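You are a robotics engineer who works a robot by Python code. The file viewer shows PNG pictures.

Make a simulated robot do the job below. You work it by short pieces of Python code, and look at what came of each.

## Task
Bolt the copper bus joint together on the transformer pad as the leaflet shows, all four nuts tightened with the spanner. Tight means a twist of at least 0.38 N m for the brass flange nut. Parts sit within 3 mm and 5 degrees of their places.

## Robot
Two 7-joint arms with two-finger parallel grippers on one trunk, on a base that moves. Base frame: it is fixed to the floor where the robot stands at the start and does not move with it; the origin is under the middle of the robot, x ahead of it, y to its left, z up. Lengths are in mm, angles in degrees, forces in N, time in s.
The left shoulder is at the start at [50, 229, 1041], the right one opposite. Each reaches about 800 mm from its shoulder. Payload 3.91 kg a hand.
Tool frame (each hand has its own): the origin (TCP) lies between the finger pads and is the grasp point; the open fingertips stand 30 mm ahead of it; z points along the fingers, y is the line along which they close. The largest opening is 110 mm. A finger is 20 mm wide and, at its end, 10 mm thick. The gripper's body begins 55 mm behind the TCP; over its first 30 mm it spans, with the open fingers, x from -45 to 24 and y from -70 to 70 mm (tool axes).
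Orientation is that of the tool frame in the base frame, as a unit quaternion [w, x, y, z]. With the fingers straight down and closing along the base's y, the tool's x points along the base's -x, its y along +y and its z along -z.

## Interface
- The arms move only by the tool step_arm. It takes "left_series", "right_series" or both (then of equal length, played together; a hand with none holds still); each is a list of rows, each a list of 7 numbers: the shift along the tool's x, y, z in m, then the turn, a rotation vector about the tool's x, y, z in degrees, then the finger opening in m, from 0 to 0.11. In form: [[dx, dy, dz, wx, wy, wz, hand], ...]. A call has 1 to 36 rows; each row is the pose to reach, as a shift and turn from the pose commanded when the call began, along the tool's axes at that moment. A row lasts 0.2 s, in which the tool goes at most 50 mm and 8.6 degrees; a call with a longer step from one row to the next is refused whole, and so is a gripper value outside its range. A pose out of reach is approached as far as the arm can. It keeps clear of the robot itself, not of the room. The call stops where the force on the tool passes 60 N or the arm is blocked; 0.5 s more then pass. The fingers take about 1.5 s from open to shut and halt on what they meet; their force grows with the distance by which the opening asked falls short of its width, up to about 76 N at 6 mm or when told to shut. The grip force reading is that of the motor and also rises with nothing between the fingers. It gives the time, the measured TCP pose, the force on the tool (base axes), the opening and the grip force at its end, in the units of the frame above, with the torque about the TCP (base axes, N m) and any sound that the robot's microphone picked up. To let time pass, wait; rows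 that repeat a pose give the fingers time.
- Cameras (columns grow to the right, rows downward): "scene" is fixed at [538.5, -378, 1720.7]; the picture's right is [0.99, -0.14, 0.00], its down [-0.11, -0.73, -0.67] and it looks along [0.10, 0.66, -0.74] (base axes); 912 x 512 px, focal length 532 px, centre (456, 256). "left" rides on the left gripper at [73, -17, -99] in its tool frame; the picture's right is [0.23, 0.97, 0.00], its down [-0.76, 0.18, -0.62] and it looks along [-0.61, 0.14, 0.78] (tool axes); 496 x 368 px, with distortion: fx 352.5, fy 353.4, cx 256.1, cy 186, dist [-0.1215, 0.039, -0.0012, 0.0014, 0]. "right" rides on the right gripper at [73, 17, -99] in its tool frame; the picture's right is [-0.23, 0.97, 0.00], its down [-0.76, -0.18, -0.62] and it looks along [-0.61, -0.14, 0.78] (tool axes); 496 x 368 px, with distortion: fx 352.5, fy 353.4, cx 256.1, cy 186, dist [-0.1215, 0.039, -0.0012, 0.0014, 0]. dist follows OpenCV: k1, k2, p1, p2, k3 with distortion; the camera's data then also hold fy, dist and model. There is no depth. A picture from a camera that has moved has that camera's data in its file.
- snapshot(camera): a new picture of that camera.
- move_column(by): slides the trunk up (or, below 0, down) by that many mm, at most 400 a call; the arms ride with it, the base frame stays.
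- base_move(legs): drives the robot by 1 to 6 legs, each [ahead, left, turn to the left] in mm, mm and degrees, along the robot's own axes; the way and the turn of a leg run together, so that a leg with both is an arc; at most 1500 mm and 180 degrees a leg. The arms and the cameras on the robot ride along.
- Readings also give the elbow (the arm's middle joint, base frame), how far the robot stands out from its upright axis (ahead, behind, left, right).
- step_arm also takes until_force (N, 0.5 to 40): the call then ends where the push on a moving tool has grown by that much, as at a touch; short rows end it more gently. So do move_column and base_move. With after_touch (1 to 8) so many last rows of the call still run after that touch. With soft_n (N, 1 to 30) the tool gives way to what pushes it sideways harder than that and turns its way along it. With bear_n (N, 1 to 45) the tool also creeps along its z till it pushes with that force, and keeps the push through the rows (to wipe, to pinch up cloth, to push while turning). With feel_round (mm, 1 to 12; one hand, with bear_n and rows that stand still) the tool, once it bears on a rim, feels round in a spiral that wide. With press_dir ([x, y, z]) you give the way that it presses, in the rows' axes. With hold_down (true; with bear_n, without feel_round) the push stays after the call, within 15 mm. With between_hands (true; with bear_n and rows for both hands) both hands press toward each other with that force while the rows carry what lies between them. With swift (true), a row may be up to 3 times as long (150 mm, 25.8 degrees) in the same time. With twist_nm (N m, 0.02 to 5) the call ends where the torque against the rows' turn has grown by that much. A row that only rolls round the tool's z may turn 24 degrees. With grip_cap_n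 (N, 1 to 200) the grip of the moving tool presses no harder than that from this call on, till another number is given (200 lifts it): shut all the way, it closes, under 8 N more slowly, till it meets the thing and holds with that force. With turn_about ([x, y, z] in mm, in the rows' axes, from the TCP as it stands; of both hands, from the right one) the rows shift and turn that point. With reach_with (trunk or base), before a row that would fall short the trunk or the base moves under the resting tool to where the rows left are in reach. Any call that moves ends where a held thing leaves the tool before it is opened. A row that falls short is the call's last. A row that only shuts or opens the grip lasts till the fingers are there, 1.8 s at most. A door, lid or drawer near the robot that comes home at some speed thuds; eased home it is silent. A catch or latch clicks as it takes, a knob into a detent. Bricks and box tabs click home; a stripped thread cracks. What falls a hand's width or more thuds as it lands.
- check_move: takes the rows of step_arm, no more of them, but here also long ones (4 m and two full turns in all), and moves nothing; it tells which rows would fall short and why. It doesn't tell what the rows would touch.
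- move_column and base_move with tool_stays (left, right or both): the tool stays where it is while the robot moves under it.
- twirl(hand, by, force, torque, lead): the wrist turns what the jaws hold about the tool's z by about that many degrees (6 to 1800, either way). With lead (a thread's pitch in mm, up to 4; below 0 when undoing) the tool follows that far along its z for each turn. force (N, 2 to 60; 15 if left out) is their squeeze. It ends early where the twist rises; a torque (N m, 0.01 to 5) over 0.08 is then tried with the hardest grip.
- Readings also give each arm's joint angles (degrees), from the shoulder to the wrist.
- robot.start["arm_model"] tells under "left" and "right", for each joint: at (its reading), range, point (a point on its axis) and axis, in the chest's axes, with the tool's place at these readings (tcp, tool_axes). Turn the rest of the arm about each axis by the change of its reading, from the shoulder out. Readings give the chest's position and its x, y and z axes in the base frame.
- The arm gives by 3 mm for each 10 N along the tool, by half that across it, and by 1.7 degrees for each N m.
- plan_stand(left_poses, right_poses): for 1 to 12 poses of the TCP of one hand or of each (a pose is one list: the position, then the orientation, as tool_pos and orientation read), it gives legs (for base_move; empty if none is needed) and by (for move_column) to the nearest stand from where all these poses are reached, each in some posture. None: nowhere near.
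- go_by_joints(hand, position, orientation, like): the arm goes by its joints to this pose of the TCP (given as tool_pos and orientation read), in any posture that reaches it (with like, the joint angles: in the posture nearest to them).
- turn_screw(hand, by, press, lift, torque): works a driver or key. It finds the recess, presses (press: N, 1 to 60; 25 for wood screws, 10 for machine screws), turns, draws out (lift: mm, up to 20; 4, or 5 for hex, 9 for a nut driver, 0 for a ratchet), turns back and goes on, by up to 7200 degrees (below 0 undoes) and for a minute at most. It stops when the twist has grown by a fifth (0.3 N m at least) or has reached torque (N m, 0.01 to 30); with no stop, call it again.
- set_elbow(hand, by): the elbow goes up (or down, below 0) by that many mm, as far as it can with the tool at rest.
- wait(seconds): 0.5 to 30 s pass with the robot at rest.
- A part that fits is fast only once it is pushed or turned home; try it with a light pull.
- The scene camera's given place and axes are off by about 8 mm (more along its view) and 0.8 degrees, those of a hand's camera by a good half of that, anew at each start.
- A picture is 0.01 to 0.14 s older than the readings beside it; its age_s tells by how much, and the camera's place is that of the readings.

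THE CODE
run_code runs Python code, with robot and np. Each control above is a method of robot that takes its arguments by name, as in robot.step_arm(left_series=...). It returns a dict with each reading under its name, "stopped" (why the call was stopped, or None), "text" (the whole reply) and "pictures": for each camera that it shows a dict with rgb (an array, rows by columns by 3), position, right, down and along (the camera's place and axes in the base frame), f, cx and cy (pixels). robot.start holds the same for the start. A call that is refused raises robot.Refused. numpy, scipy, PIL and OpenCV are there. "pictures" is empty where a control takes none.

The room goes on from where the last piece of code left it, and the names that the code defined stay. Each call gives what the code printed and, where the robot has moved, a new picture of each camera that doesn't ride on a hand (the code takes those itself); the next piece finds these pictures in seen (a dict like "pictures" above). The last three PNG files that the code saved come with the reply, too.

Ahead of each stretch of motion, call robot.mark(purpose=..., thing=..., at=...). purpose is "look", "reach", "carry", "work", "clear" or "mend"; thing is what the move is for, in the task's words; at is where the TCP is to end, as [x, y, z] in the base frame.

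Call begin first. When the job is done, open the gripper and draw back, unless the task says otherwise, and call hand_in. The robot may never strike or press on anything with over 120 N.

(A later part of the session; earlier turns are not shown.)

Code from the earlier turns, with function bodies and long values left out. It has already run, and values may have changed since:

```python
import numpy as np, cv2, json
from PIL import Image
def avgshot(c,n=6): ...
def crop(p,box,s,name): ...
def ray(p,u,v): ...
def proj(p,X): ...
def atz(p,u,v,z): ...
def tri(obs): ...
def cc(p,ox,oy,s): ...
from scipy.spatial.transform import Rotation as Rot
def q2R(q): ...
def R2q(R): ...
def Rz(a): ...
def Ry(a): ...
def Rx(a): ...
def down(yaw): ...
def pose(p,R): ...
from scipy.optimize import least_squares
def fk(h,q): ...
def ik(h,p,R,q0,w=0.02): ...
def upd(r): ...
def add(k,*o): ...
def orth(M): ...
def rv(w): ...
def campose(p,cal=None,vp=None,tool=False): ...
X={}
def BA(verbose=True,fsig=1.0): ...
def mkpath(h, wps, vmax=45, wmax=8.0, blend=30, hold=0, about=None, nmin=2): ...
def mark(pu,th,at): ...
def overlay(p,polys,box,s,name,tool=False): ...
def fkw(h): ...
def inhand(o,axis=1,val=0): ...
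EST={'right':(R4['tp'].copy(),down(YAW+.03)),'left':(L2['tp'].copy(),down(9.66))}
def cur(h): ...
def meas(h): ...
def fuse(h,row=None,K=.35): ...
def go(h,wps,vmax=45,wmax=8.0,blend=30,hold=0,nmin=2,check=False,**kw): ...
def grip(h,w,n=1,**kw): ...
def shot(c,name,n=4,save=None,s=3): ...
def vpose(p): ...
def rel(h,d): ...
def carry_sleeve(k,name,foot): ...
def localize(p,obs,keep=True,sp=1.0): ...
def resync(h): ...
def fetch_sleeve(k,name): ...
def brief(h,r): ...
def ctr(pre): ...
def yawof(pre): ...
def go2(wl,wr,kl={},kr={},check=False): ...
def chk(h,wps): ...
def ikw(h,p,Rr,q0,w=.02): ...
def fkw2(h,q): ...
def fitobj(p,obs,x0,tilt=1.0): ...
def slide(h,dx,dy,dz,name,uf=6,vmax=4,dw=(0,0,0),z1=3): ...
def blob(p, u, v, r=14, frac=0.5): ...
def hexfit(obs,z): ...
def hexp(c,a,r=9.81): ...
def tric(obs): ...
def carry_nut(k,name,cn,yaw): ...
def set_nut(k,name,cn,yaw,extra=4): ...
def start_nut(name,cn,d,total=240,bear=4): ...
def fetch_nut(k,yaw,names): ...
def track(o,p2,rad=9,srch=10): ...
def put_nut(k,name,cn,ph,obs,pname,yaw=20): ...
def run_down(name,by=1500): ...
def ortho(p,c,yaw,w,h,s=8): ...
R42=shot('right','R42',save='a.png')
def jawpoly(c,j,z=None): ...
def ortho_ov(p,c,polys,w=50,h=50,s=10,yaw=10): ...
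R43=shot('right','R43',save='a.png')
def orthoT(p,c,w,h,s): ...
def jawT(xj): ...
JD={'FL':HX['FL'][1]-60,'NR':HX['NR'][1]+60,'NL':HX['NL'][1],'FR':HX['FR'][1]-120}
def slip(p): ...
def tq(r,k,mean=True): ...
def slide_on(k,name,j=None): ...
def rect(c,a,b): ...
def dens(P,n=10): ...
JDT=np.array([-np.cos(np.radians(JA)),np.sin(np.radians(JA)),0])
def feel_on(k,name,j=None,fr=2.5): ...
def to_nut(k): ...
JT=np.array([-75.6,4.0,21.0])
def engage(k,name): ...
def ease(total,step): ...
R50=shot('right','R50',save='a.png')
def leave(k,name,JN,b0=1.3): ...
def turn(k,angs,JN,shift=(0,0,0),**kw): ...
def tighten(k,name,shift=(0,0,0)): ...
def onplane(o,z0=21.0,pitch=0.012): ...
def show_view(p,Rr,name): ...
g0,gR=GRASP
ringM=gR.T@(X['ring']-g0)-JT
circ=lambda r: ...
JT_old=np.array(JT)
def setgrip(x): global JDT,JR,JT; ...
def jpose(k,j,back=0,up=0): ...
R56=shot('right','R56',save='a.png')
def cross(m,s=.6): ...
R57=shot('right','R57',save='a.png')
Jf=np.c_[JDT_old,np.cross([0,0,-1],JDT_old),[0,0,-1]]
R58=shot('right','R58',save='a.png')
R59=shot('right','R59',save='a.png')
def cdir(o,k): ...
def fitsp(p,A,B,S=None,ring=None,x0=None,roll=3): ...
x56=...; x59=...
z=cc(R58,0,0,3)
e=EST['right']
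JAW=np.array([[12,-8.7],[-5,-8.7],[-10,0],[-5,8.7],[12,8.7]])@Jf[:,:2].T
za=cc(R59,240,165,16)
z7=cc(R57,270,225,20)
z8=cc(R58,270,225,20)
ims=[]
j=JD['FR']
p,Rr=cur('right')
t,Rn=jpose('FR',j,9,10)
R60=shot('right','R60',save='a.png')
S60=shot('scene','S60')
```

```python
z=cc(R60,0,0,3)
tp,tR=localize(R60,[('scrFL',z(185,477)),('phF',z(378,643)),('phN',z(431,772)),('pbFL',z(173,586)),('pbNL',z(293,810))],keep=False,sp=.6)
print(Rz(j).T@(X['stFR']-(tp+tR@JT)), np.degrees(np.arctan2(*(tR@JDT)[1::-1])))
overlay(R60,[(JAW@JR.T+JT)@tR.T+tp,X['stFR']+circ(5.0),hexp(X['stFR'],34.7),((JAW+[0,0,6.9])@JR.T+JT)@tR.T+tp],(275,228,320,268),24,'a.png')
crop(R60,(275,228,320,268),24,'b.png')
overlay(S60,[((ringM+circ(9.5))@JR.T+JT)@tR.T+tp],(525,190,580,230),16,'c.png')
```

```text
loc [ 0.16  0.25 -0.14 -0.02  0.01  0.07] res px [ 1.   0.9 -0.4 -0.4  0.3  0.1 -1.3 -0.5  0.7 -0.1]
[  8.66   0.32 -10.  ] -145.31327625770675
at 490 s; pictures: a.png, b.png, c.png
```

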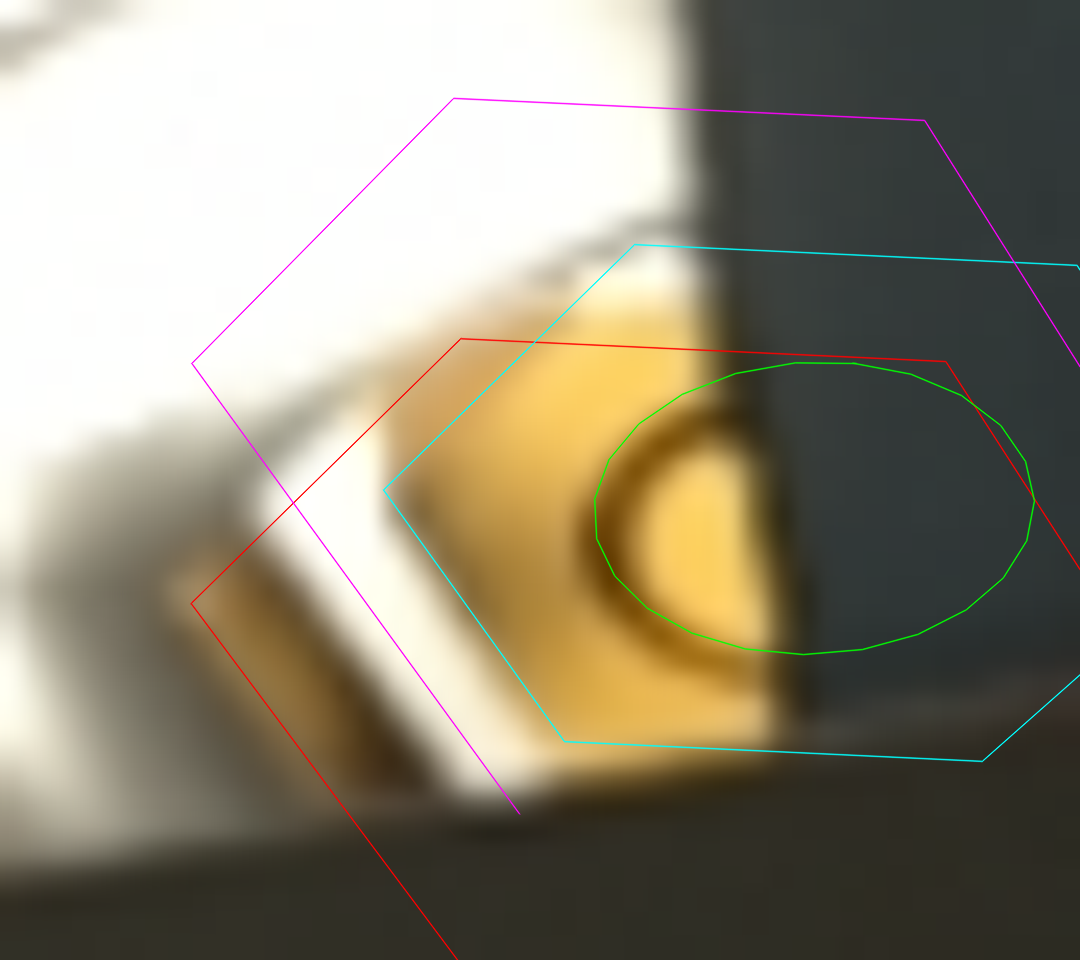

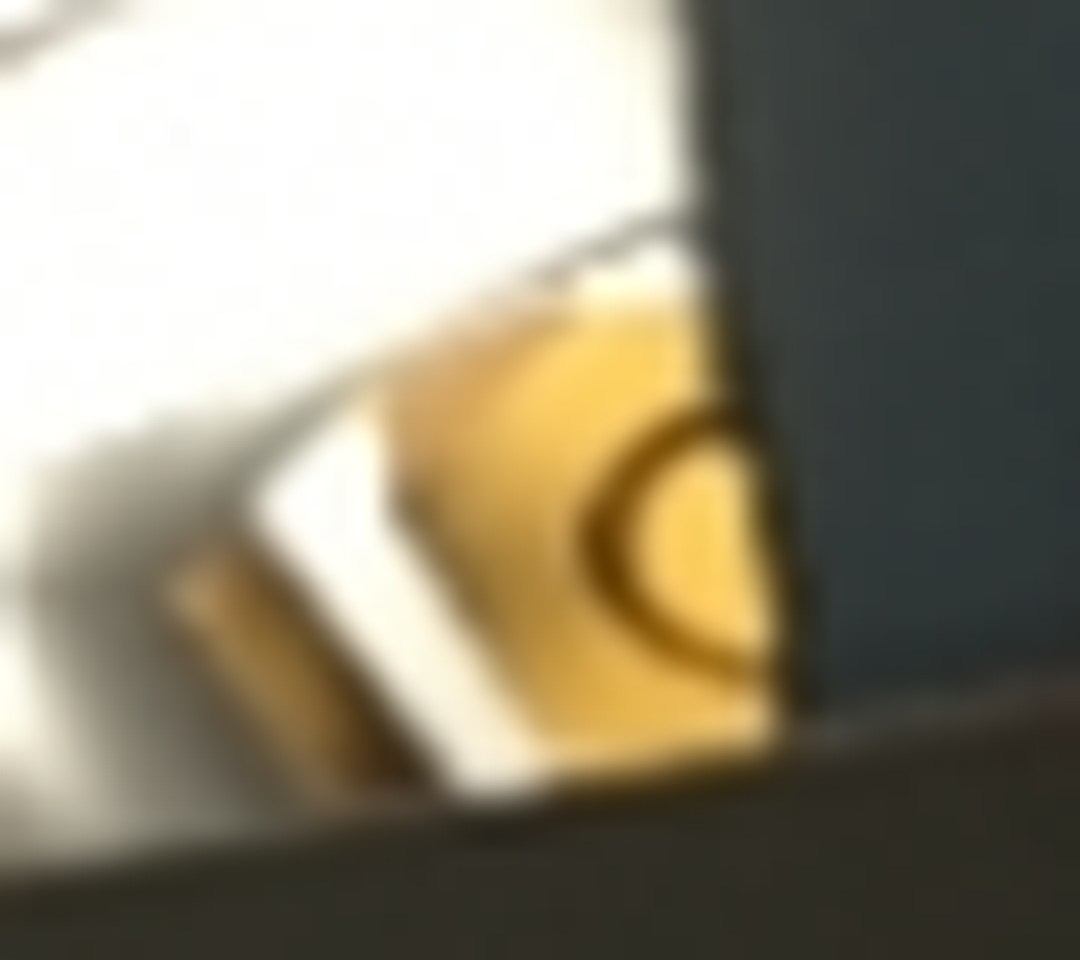

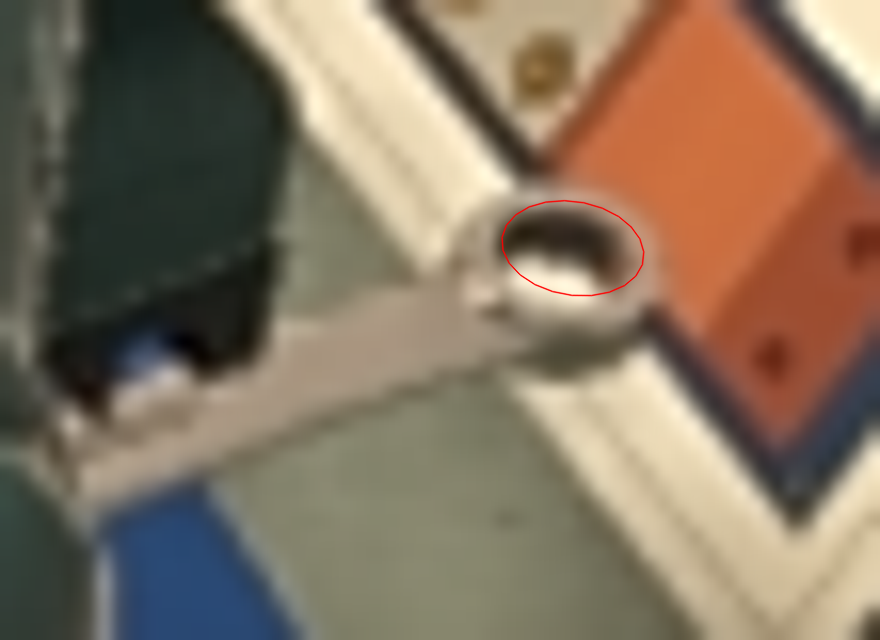

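```python
JD['FR']=-147.0; j=JD['FR']; jd=Rz(j)[:,0]; lat=Rz(j)[:,1]; ZJ=943.3
t,Rn=jpose('FR',j,21); t=t-.3*lat
mark('reach','spanner on fourth nut',t)
r=go('right',[(t+[0,0,9],Rn,None),(t,Rn,None)],vmax=7,wmax=3,blend=4); resync('right')
R61=shot('right','R61',save='a.png')
```

```text
right t 491.0 pos [795.9, 385.5, 962.3] ypr [-162.08    1.42   -3.14] F [0.3, 0.4, -0.9] T [-0.02, -0.02, -0.03] w 17.7 g 75.9 q [92, 0, -90, 57, -87, 88, 49] | stop: None {}
sync [796.08 385.54 962.05]
at 491 s; pictures: scene, a.png
```

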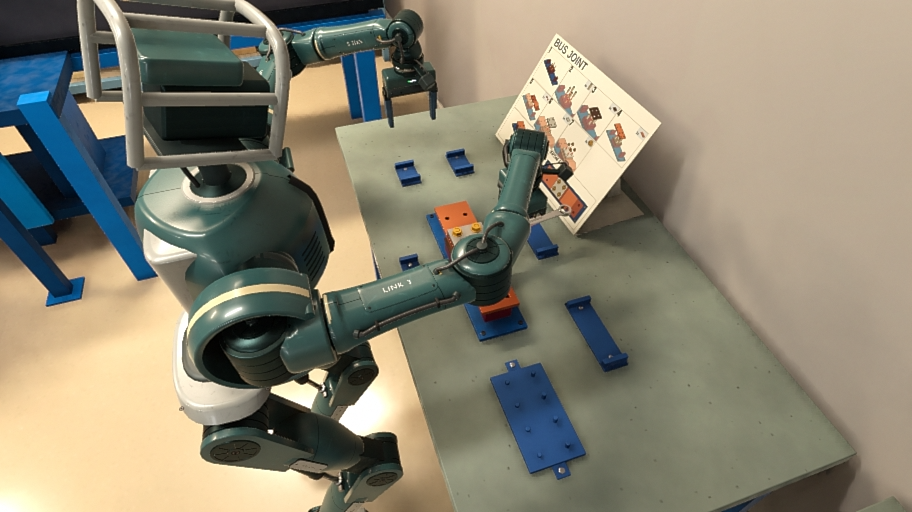

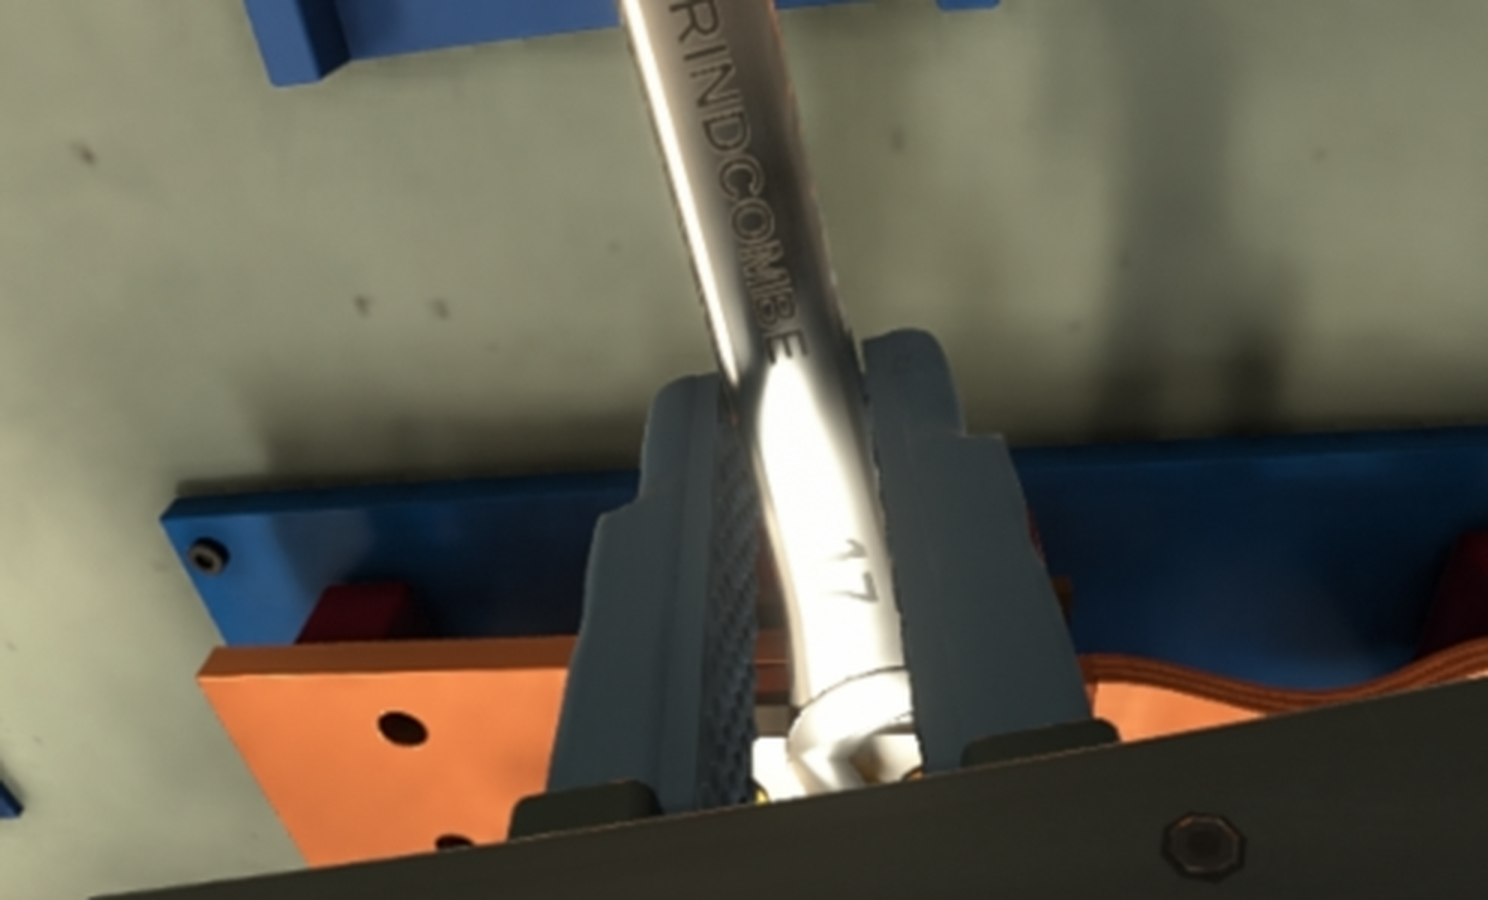

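```python
z=cc(R60,0,0,3)
for k,a in [('scrFL',(185,477)),('phF',(378,643)),('pbFL',(173,586)),('phN',(431,772))]:
    o=z(*a); X[k+'2']=atz(campose(R60),o[1],o[2],X[k][2])
z=cc(R61,0,0,3)
tp,tR=localize(R61,[('scrFL2',z(205,556)),('phF2',z(402,729)),('pbFL2',z(197,678))],keep=False,sp=.5)
d=Rz(j).T@(X['stFR']-(tp+tR@JT)); print(d, np.degrees(np.arctan2(*(tR@JDT)[1::-1])))
if abs(d[1])<1.5 and abs(d[2])<2.5:
    t,Rn=jpose('FR',j,-1.0); t=t-.3*lat
    mark('work','spanner on fourth nut',t)
    r=go('right',[(t-21*jd,Rn,None),(t,Rn,None)],vmax=2.5,blend=1,until_force=7,hold=2); resync('right')
    p,Rr=cur('right'); print('nut in jaw frame',Rz(j).T@(X['stFR']-(p+Rr@JT)),'F',Rz(j).T@r['right_force'],'tq',np.round(tq(r,'FR'),2))
    R62=shot('right','R62',save='a.png'); crop(R62,(220,160,340,280),9,'b.png')
```

```text
loc [ 0.39  0.93  0.29  0.06  0.01 -0.05] res px [-0.3  0.5  0.2  0.  -0.3 -0.6]
[21.5   0.48  1.44] -146.59650280178138
right t 492.6 pos [794.0, 382.2, 965.5] ypr [-163.26    1.64   -4.04] F [2.5, 1.4, -1.1] T [0.01, 0.03, -0.03] w 17.7 g 75.9 q [92, 2, -90, 60, -87, 87, 51] | stop: stopped in row 6 (right hand): the force on the tool changed by as much as was asked; the commanded pose now lies on the row's line, as far along as the tool got {}
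sync [794.39 381.9  965.6 ]
nut in jaw frame [17.68 -0.74 -1.59] F [-2.86  0.19 -1.1 ] tq [ 0.   -0.03  0.03]
at 493 s; pictures: scene, a.png, b.png
```

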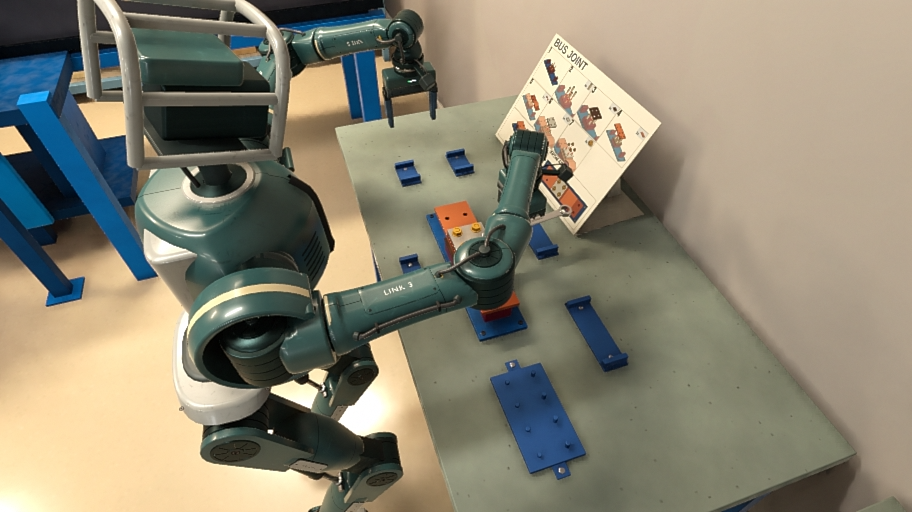

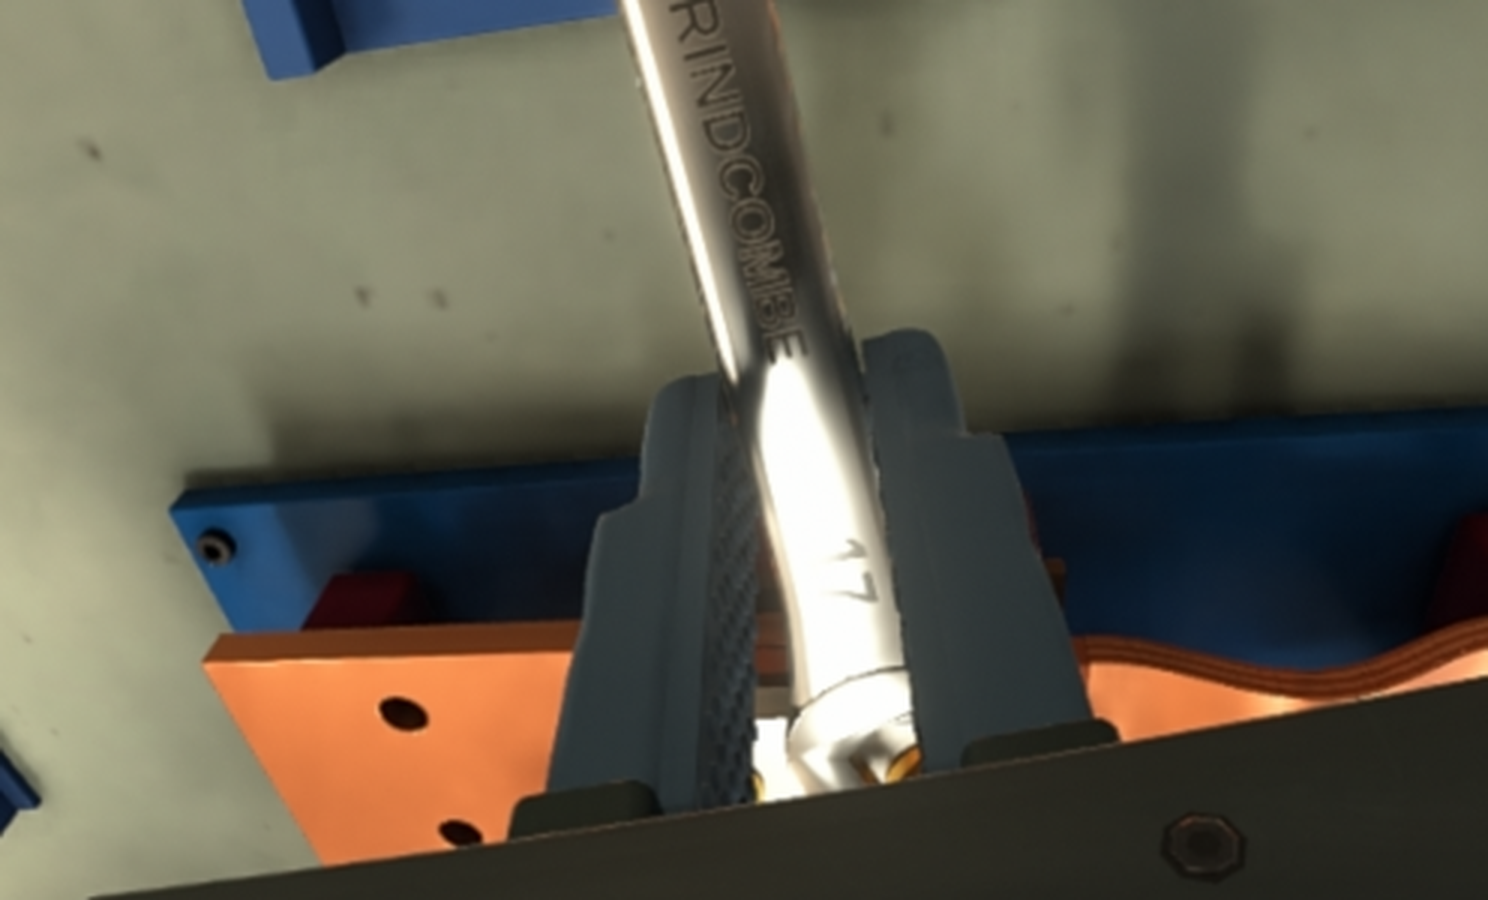

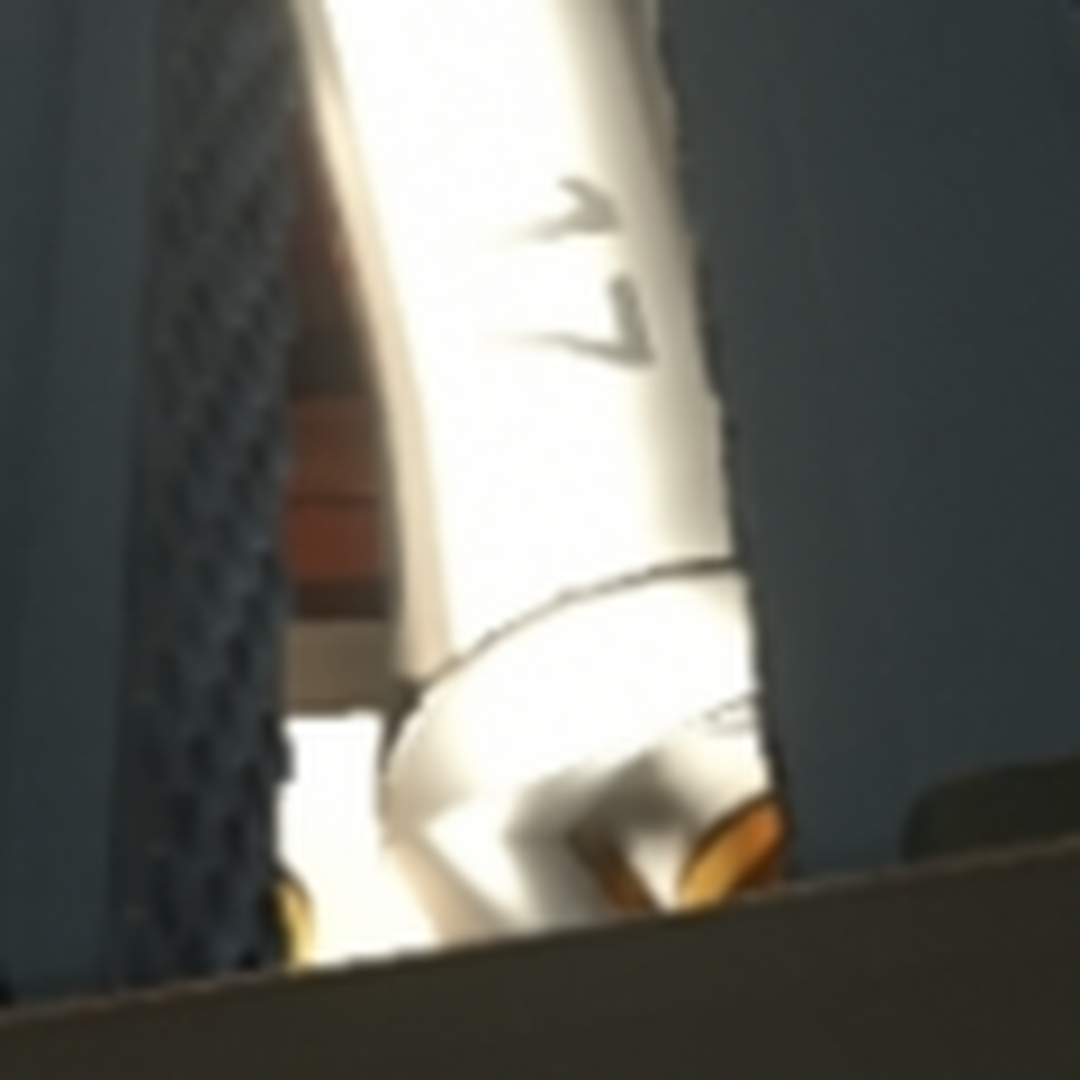

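```python
z=cc(R62,0,0,3)
tp,tR=localize(R62,[('scrFL2',z(213,548)),('phF2',z(404,714)),('pbFL2',z(203,662)),('phN2',z(461,833))],keep=False,sp=.5)
d=Rz(j).T@(X['stFR']-(tp+tR@JT)); print(d, np.degrees(np.arctan2(*(tR@JDT)[1::-1])))
JO=np.array([[12.6,-8.7],[12.6,-11],[6,-16.4],[-4,-19],[-13,-16.4]])@Jf[:,:2].T
overlay(R62,[(JAW@JR.T+JT)@tR.T+tp,np.r_[X['stFR'][:2],935.5]+circ(11.5),hexp(X['stFR']-[0,0,8],33),((JAW+[0,0,6.])@JR.T+JT)@tR.T+tp],(275,228,330,278),20,'a.png')
W=(JO@JR.T+JT)@tR.T+tp; print('dist of left jaw outline to FL',np.linalg.norm((W-X['stFL'])[:,:2],axis=1))
print(r['right_force'],r['right_ft_torque'])
```

```text
loc [ 0.55  0.58  0.05  0.01 -0.01 -0.06] res px [-0.  -0.2 -0.  -0.3 -0.2 -0.  -0.   0.3]
[18.5  -0.54 -1.63] -147.76244920364158
dist of left jaw outline to FL [36.05 33.88 26.9  24.35 29.91]
[2.5, 1.4, -1.1] [0.01, 0.03, -0.03]
at 493 s; pictures: a.png
```

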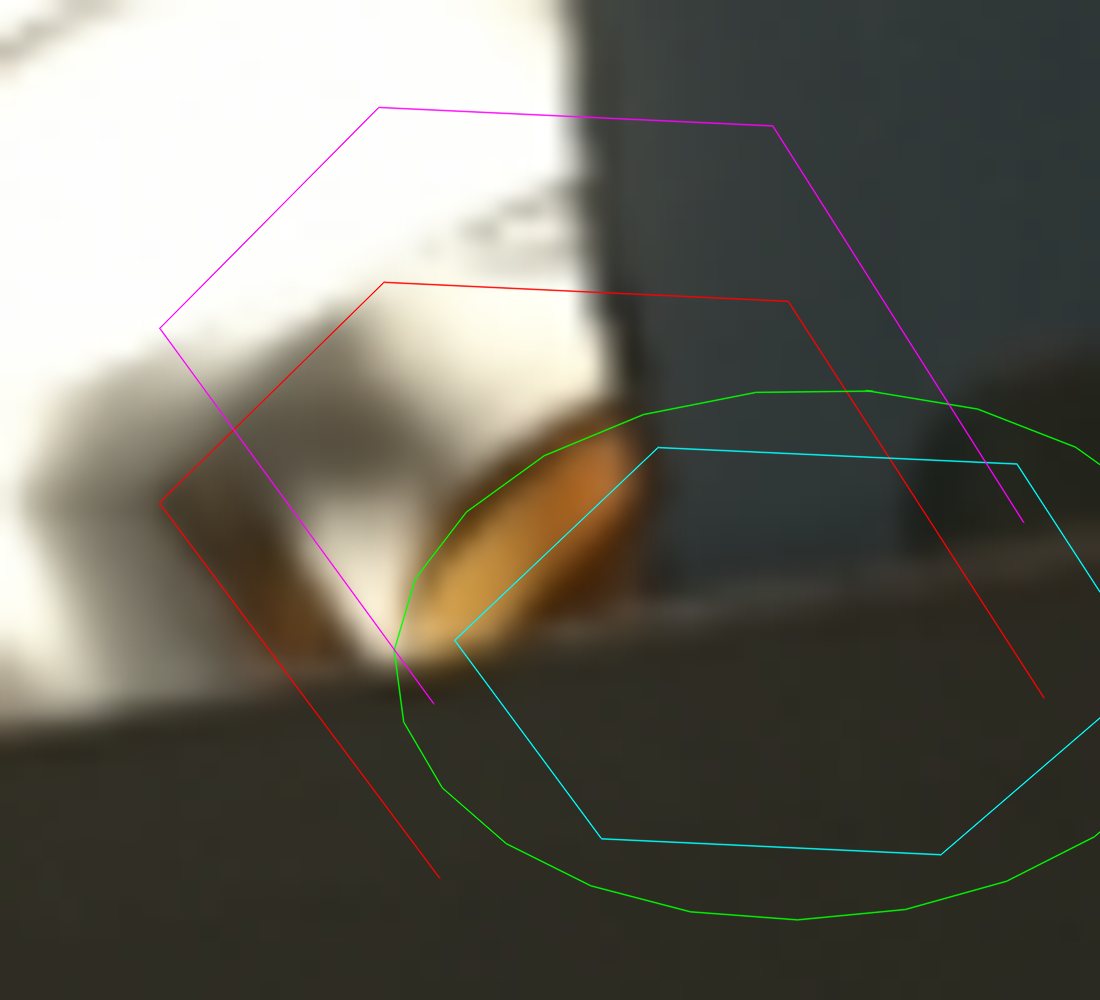

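```python
p,Rr=cur('right'); mark('work','spanner on fourth nut',jpose('FR',j)[0])
sw=[(-.3,-.3),(-.6,-.6),(-.9,-.8),(-1.2,-.8),(-1.5,-.8),(-1.7,-.8),(-1.9,-.8),(-1.8,-.8),(-1.5,-.8),(-1.2,-.8),(-1.0,-.8),(-.9,-.8),(-.85,-.8),(-.8,-.8),(-.8,-.8),(-.8,-.8)]
rows=[[*(Rr.T@(a*lat+[0,0,b])/1000),0,0,0,0] for a,b in sw]
r=upd(robot.step_arm(right_series=rows,bear_n=5,press_dir=(Rr.T@jd).tolist())); brief('right',r); resync('right')
p,Rr=cur('right'); print('nut in jaw frame',Rz(j).T@(X['stFR']-(p+Rr@JT)),'F',Rz(j).T@r['right_force'],'tq',np.round(tq(r,'FR',False),2))
R63=shot('right','R63',save='a.png'); crop(R63,(220,160,340,280),9,'b.png')
```

```text
right t 496.2 pos [793.6, 382.9, 964.1] ypr [-162.78    1.38   -3.73] F [5.1, 1.4, -0.5] T [0.0, -0.03, -0.04] w 17.7 g 75.9 q [92, 1, -90, 59, -87, 87, 51] | stop: None {'right_mean force': [4.67, 0.48, -1.0]}
sync [793.14 383.01 964.19]
nut in jaw frame [17.    0.28 -0.48] F [-5.04  1.6  -0.5 ] tq [-0.09 -0.04 -0.05]
at 496 s; pictures: scene, a.png, b.png
```

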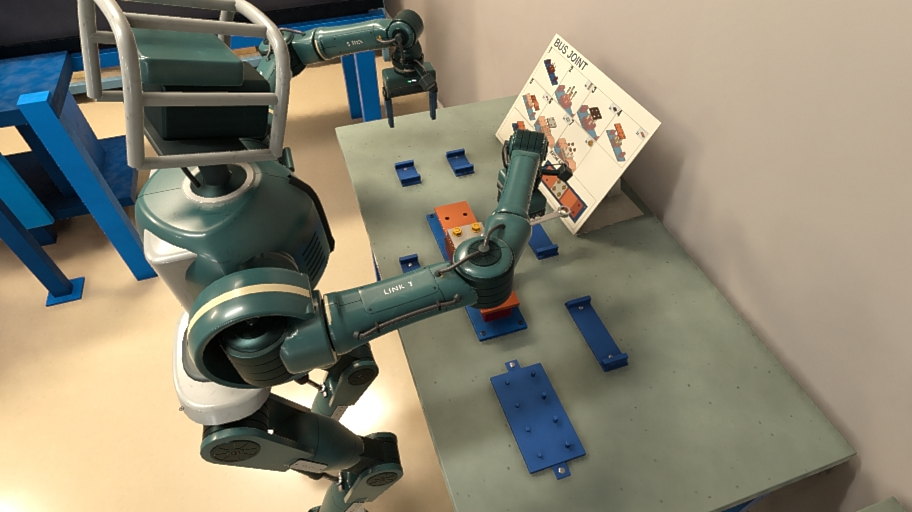

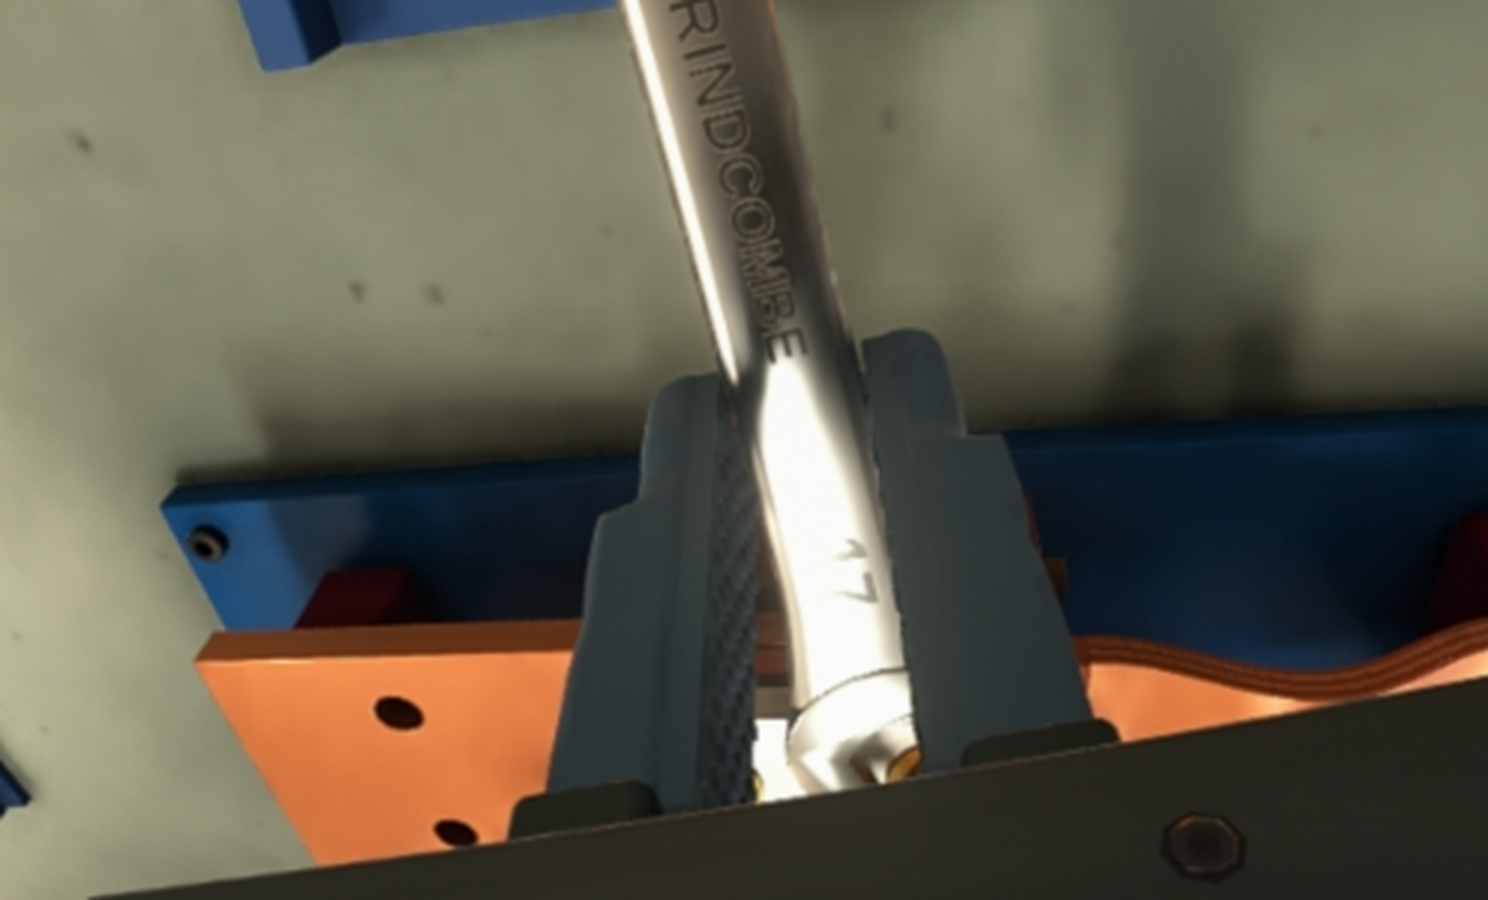

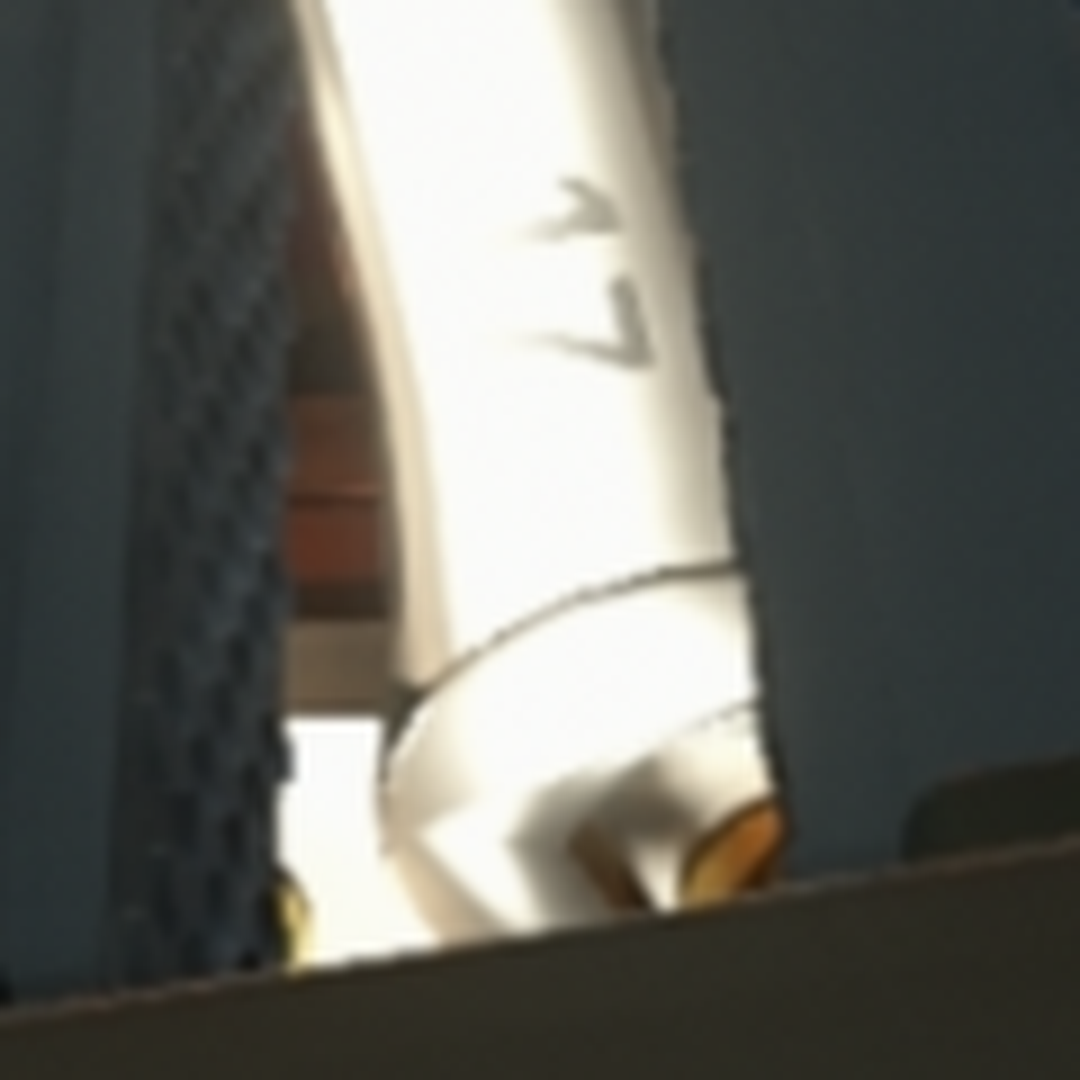

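```python
def avgft(n=5):
    Fs=[];Ts=[];Ps=[]
    for i in range(n):
        r=upd(robot.wait(seconds=0.5)); Fs.append(r.get('right_mean force',r['right_force'])); Ts.append(r['right_ft_torque']); Ps.append(r['right_tool_pos'])
    print(np.array(Fs),np.array(Ts)); return np.mean(Fs,0),np.mean(Ts,0),np.mean(Ps,0)
Fm,Tm,Pm=avgft()
Fj=Rz(j).T@Fm; print('F jaw',Fj,'T jaw',(Rz(j).T@Tm).round(3).tolist(),Pm)
print('pred Tz left',.0756*Fj[1]+.0232*Fj[0],'right',.0756*Fj[1]+.0058*Fj[0])
z=cc(R63,0,0,3)
tp,tR=localize(R63,[('scrFL2',z(204,544)),('phF2',z(400,713)),('pbFL2',z(195,661)),('phN2',z(457,833))],keep=False,sp=.5)
d=Rz(j).T@(X['stFR']-(tp+tR@JT)); print(tp,d, np.degrees(np.arctan2(*(tR@JDT)[1::-1])))
```

```text
[[ 5.76  2.08 -0.32]
 [ 5.24  2.72 -0.33]
 [ 5.69  2.36 -0.59]
 [ 5.4   2.43 -0.43]
 [ 5.17  1.68 -0.46]] [[-0.04 -0.08  0.  ]
 [-0.01 -0.03 -0.01]
 [-0.03 -0.05 -0.01]
 [-0.04 -0.08 -0.02]
 [-0.05 -0.01 -0.04]]
F jaw [-5.8   1.08 -0.43] T jaw [0.056, 0.023, -0.016] [793.6 382.8 964.1]
pred Tz left -0.05298807401388338 right 0.04793276677782106
loc [ 0.46  0.59 -0.13 -0.01  0.   -0.06] res px [ 0.2  0.  -0.2 -0.2 -0.1 -0.3 -0.2  0.3]
[793.55 383.62 964.08] [17.68  0.62 -0.37] -147.28620257573075
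at 499 s; pictures: scene
```

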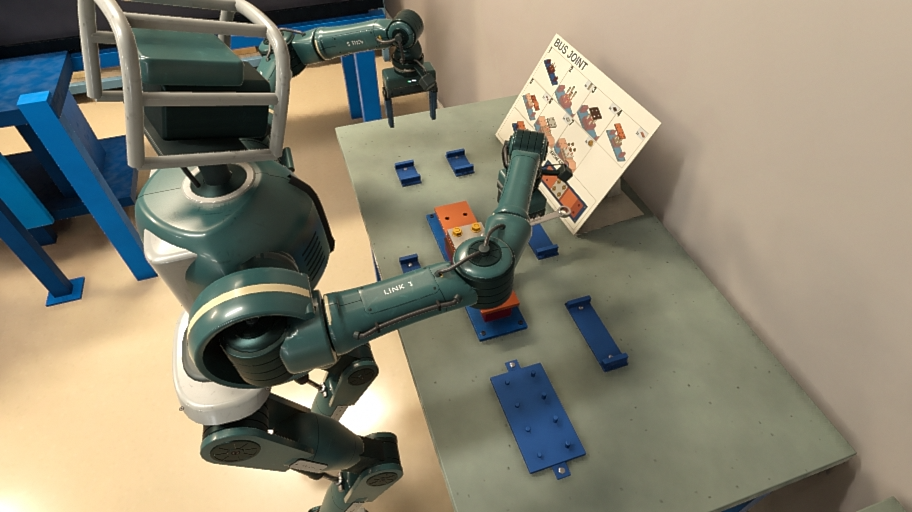

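```python
from scipy.ndimage import map_coordinates, gaussian_filter, grey_closing
def ink(p):
    g=cv2.cvtColor(p['rgb'],cv2.COLOR_RGB2GRAY).astype(float); bg=gaussian_filter(grey_closing(g,size=(5,5)),1); return gaussian_filter(np.clip(1-g/bg,0,1),.6)
def rect(p,x,im,xr,yr,zz=.9,st=.2):
    xs,ys=np.meshgrid(np.arange(*xr,st),np.arange(*yr,st)); M=np.c_[xs.ravel(),ys.ravel(),np.full(xs.size,zz)]
    uv=proj(campose(p,tool=True),M@rv(x[3:]).T+x[:3]); return map_coordinates(im,[uv[:,1],uv[:,0]],order=3).reshape(xs.shape)
x43=np.r_[JT_old,0,0,0]
ref=rect(R43,x43,ink(R43),(34,50),(-9,2))
def align(p,x0):
    im=ink(p)
    def pose(a):
        c=np.array([42,-4,.9]); Rn=rv([a[2],0,0])@rv([0,x0[4],x0[5]]); t=x0[:3]+rv(x0[3:])@c-Rn@c+[a[0],a[1],0]
        return np.r_[t,Rot.from_matrix(Rn).as_rotvec(degrees=True)]
    def f(a):
        b=rect(p,pose(a),im,(34,50),(-9,2)); return ((b-b.mean())/b.std()-(ref-ref.mean())/ref.std()).ravel()
    s=least_squares(f,[0.01,0.01,x0[3]+.01],diff_step=None,x_scale=[.1,.1,1]); return s.x,1-np.mean(s.fun**2)/2
for n in range(43,54):
    print(n,*align(globals()['R%d'%n],x43))
for n in [54,55,56,57,58]: print(n,*align(globals()['R%d'%n],x56))
for n in [59,60,61]: print(n,*align(globals()['R%d'%n],x59))
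a42,b42=vpose(R42); x42=np.r_[b42.T@(g0+gR@JT_old-a42),Rot.from_matrix(b42.T@gR).as_rotvec(degrees=True)]; print(x42)
for dy in (0,-1.5,-2.5): print(42,*align(R42,x42+[0,dy,0,0,0,0]))
gray=lambda p:cv2.cvtColor(p['rgb'],cv2.COLOR_RGB2GRAY).astype(float)
Image.fromarray(np.uint8(np.clip(np.vstack([rect(p,x,gray(p),(-10,130),(-22,12),st=.1) for p,x in [(R43,x43),(R50,x43),(R56,x56),(R59,x59)]]),0,255))).save('a.png')
```

```text
43 [ 0.  0. -0.] 1.0
44 [ 0.01 -0.04  0.24] 0.9817107182193803
45 [ 0.01 -0.04  0.26] 0.9820624680700656
46 [-0.04 -0.16 -0.14] 0.9809689629691869
47 [ 0.06 -0.11 -0.62] 0.9915284675650274
48 [ 0.26 -0.14 -1.19] 0.9829464593500037
49 [ 0.25 -0.16 -1.23] 0.9834917215155147
50 [ 0.34 -0.1  -1.74] 0.9821980237188325
51 [ 0.34 -0.12 -1.85] 0.9770048265449521
52 [ 0.32 -0.15 -1.93] 0.9772193073521026
53 [ 0.27 -0.12 -1.51] 0.971003427945658
54 [ 0.3   0.01 -1.9 ] 0.9839616071491085
55 [ 0.3   0.01 -1.89] 0.9834646693375901
56 [ 0.26  0.01 -1.88] 0.9791118302513921
57 [ 0.25  0.   -1.91] 0.9784036913766327
58 [ 0.25 -0.01 -1.89] 0.9820692238492755
59 [ 0.27 -0.02 -2.9 ] 0.8574973927505113
60 [ 0.24 -0.02 -2.07] 0.7470031582441692
61 [ 0.16  0.02 -1.82] 0.6248081322314747
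[-73.01   4.99  47.52  -0.53   0.44   0.5 ]
42 [-0.99 -2.49 -1.89] 0.98933921193517
42 [-0.99 -0.99 -1.89] 0.9893392119354331
42 [-0.99  0.01 -1.89] 0.9893392119353215
at 499 s; pictures: a.png
```

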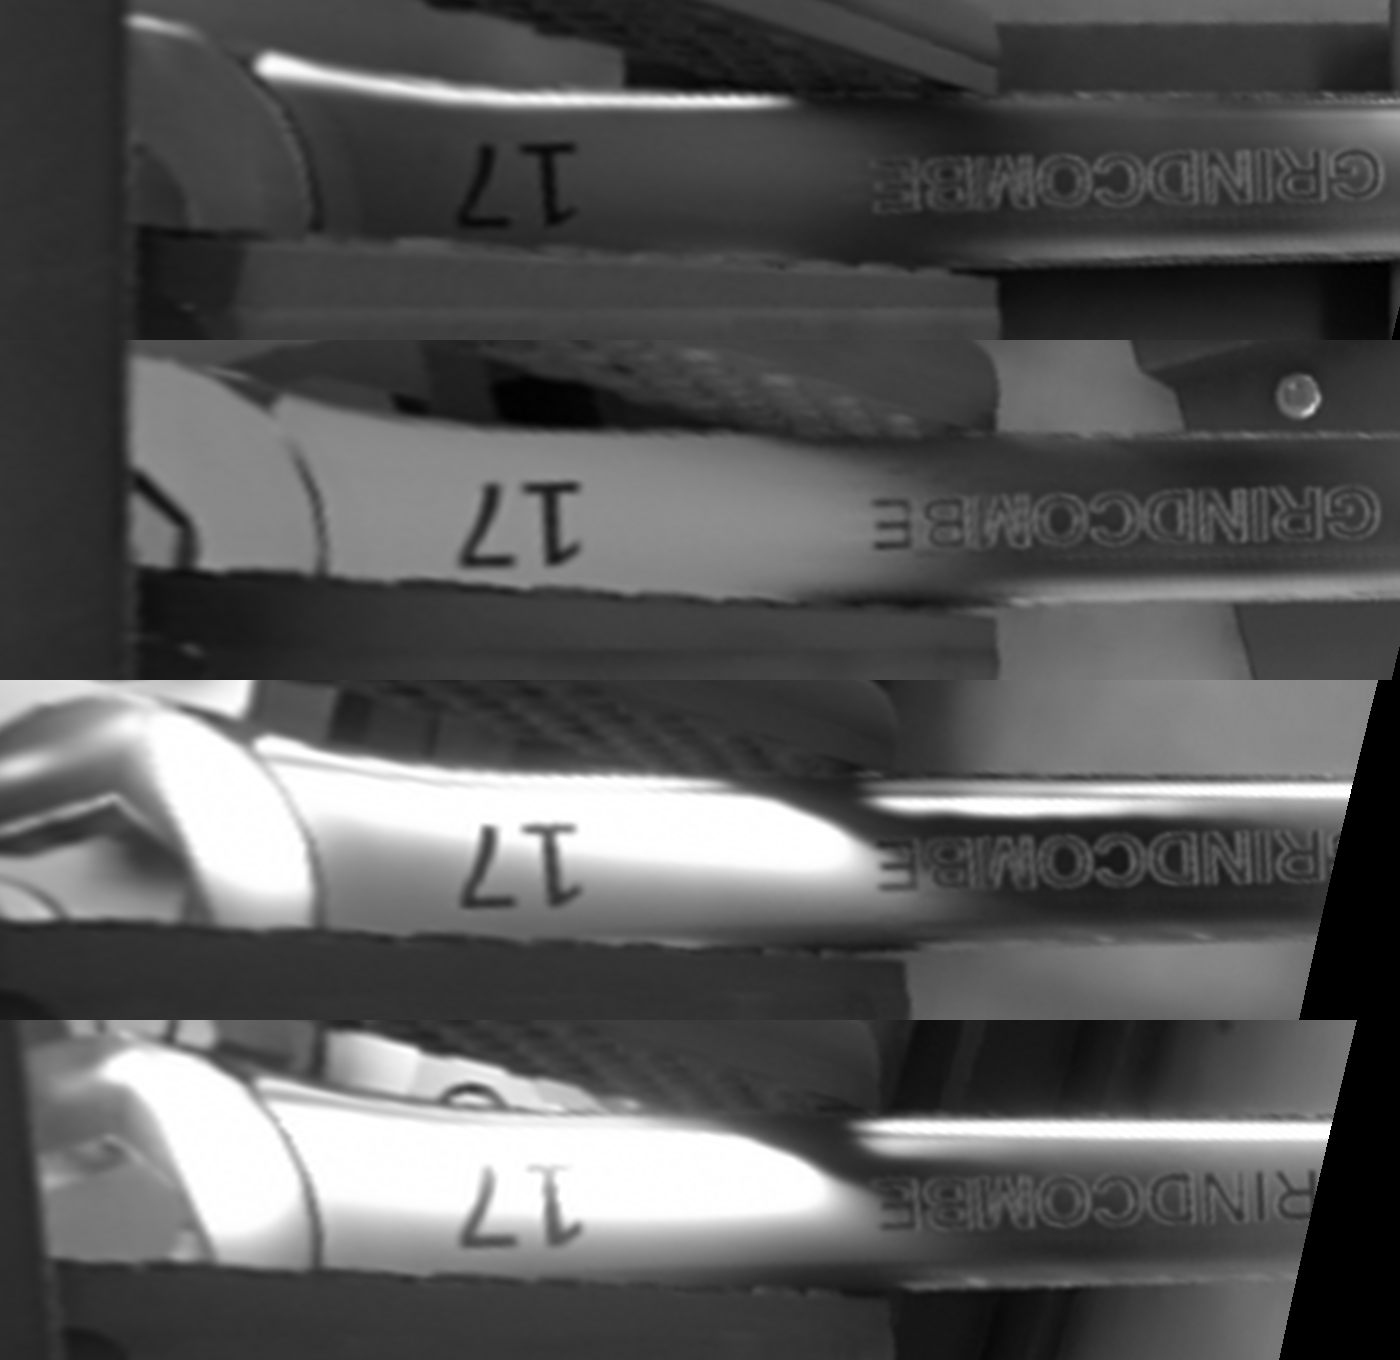

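```python
setgrip(np.r_[x59[0],x59[1],x59[2]-.4,0,-1.7,0.5])
p,Rr=cur('right'); t,Rn=jpose('FR',j); w=Rot.from_matrix(Rr.T@Rn).as_rotvec(degrees=True); print(w)
mark('work','spanner on fourth nut',t)
fs=[.12,.35,.6,.82,.95,1]+[1]*9
rows=[[*(Rr.T@(.45*f*lat)/1000),*(w*f),0] for f in fs]
r=upd(robot.step_arm(right_series=rows,bear_n=5,press_dir=(Rr.T@jd).tolist(),turn_about=(JT+12*JDT+[0,0,3]).tolist())); brief('right',r); resync('right')
p,Rr=cur('right'); print('nut in jaw frame',Rz(j).T@(X['stFR']-(p+Rr@JT)),'F',Rz(j).T@r['right_force'],'tq',np.round(tq(r,'FR',False),2))
R64=shot('right','R64',save='a.png'); crop(R64,(220,160,340,280),9,'b.png')
```

```text
[-3.72  0.32 -0.35]
right t 501.9 pos [791.1, 385.2, 965.1] ypr [-162.87    1.78   -0.31] F [3.9, 3.4, -0.8] T [0.04, 0.03, -0.08] w 17.7 g 76.2 q [93, -1, -91, 59, -88, 89, 52] | stop: None {'right_mean force': [3.92, 2.59, -0.49]}
sync [791.86 384.94 964.43]
nut in jaw frame [16.81  1.57 -0.82] F [-5.12 -0.73 -0.8 ] tq [ 0.04 -0.08  0.12]
at 502 s; pictures: scene, a.png, b.png
```

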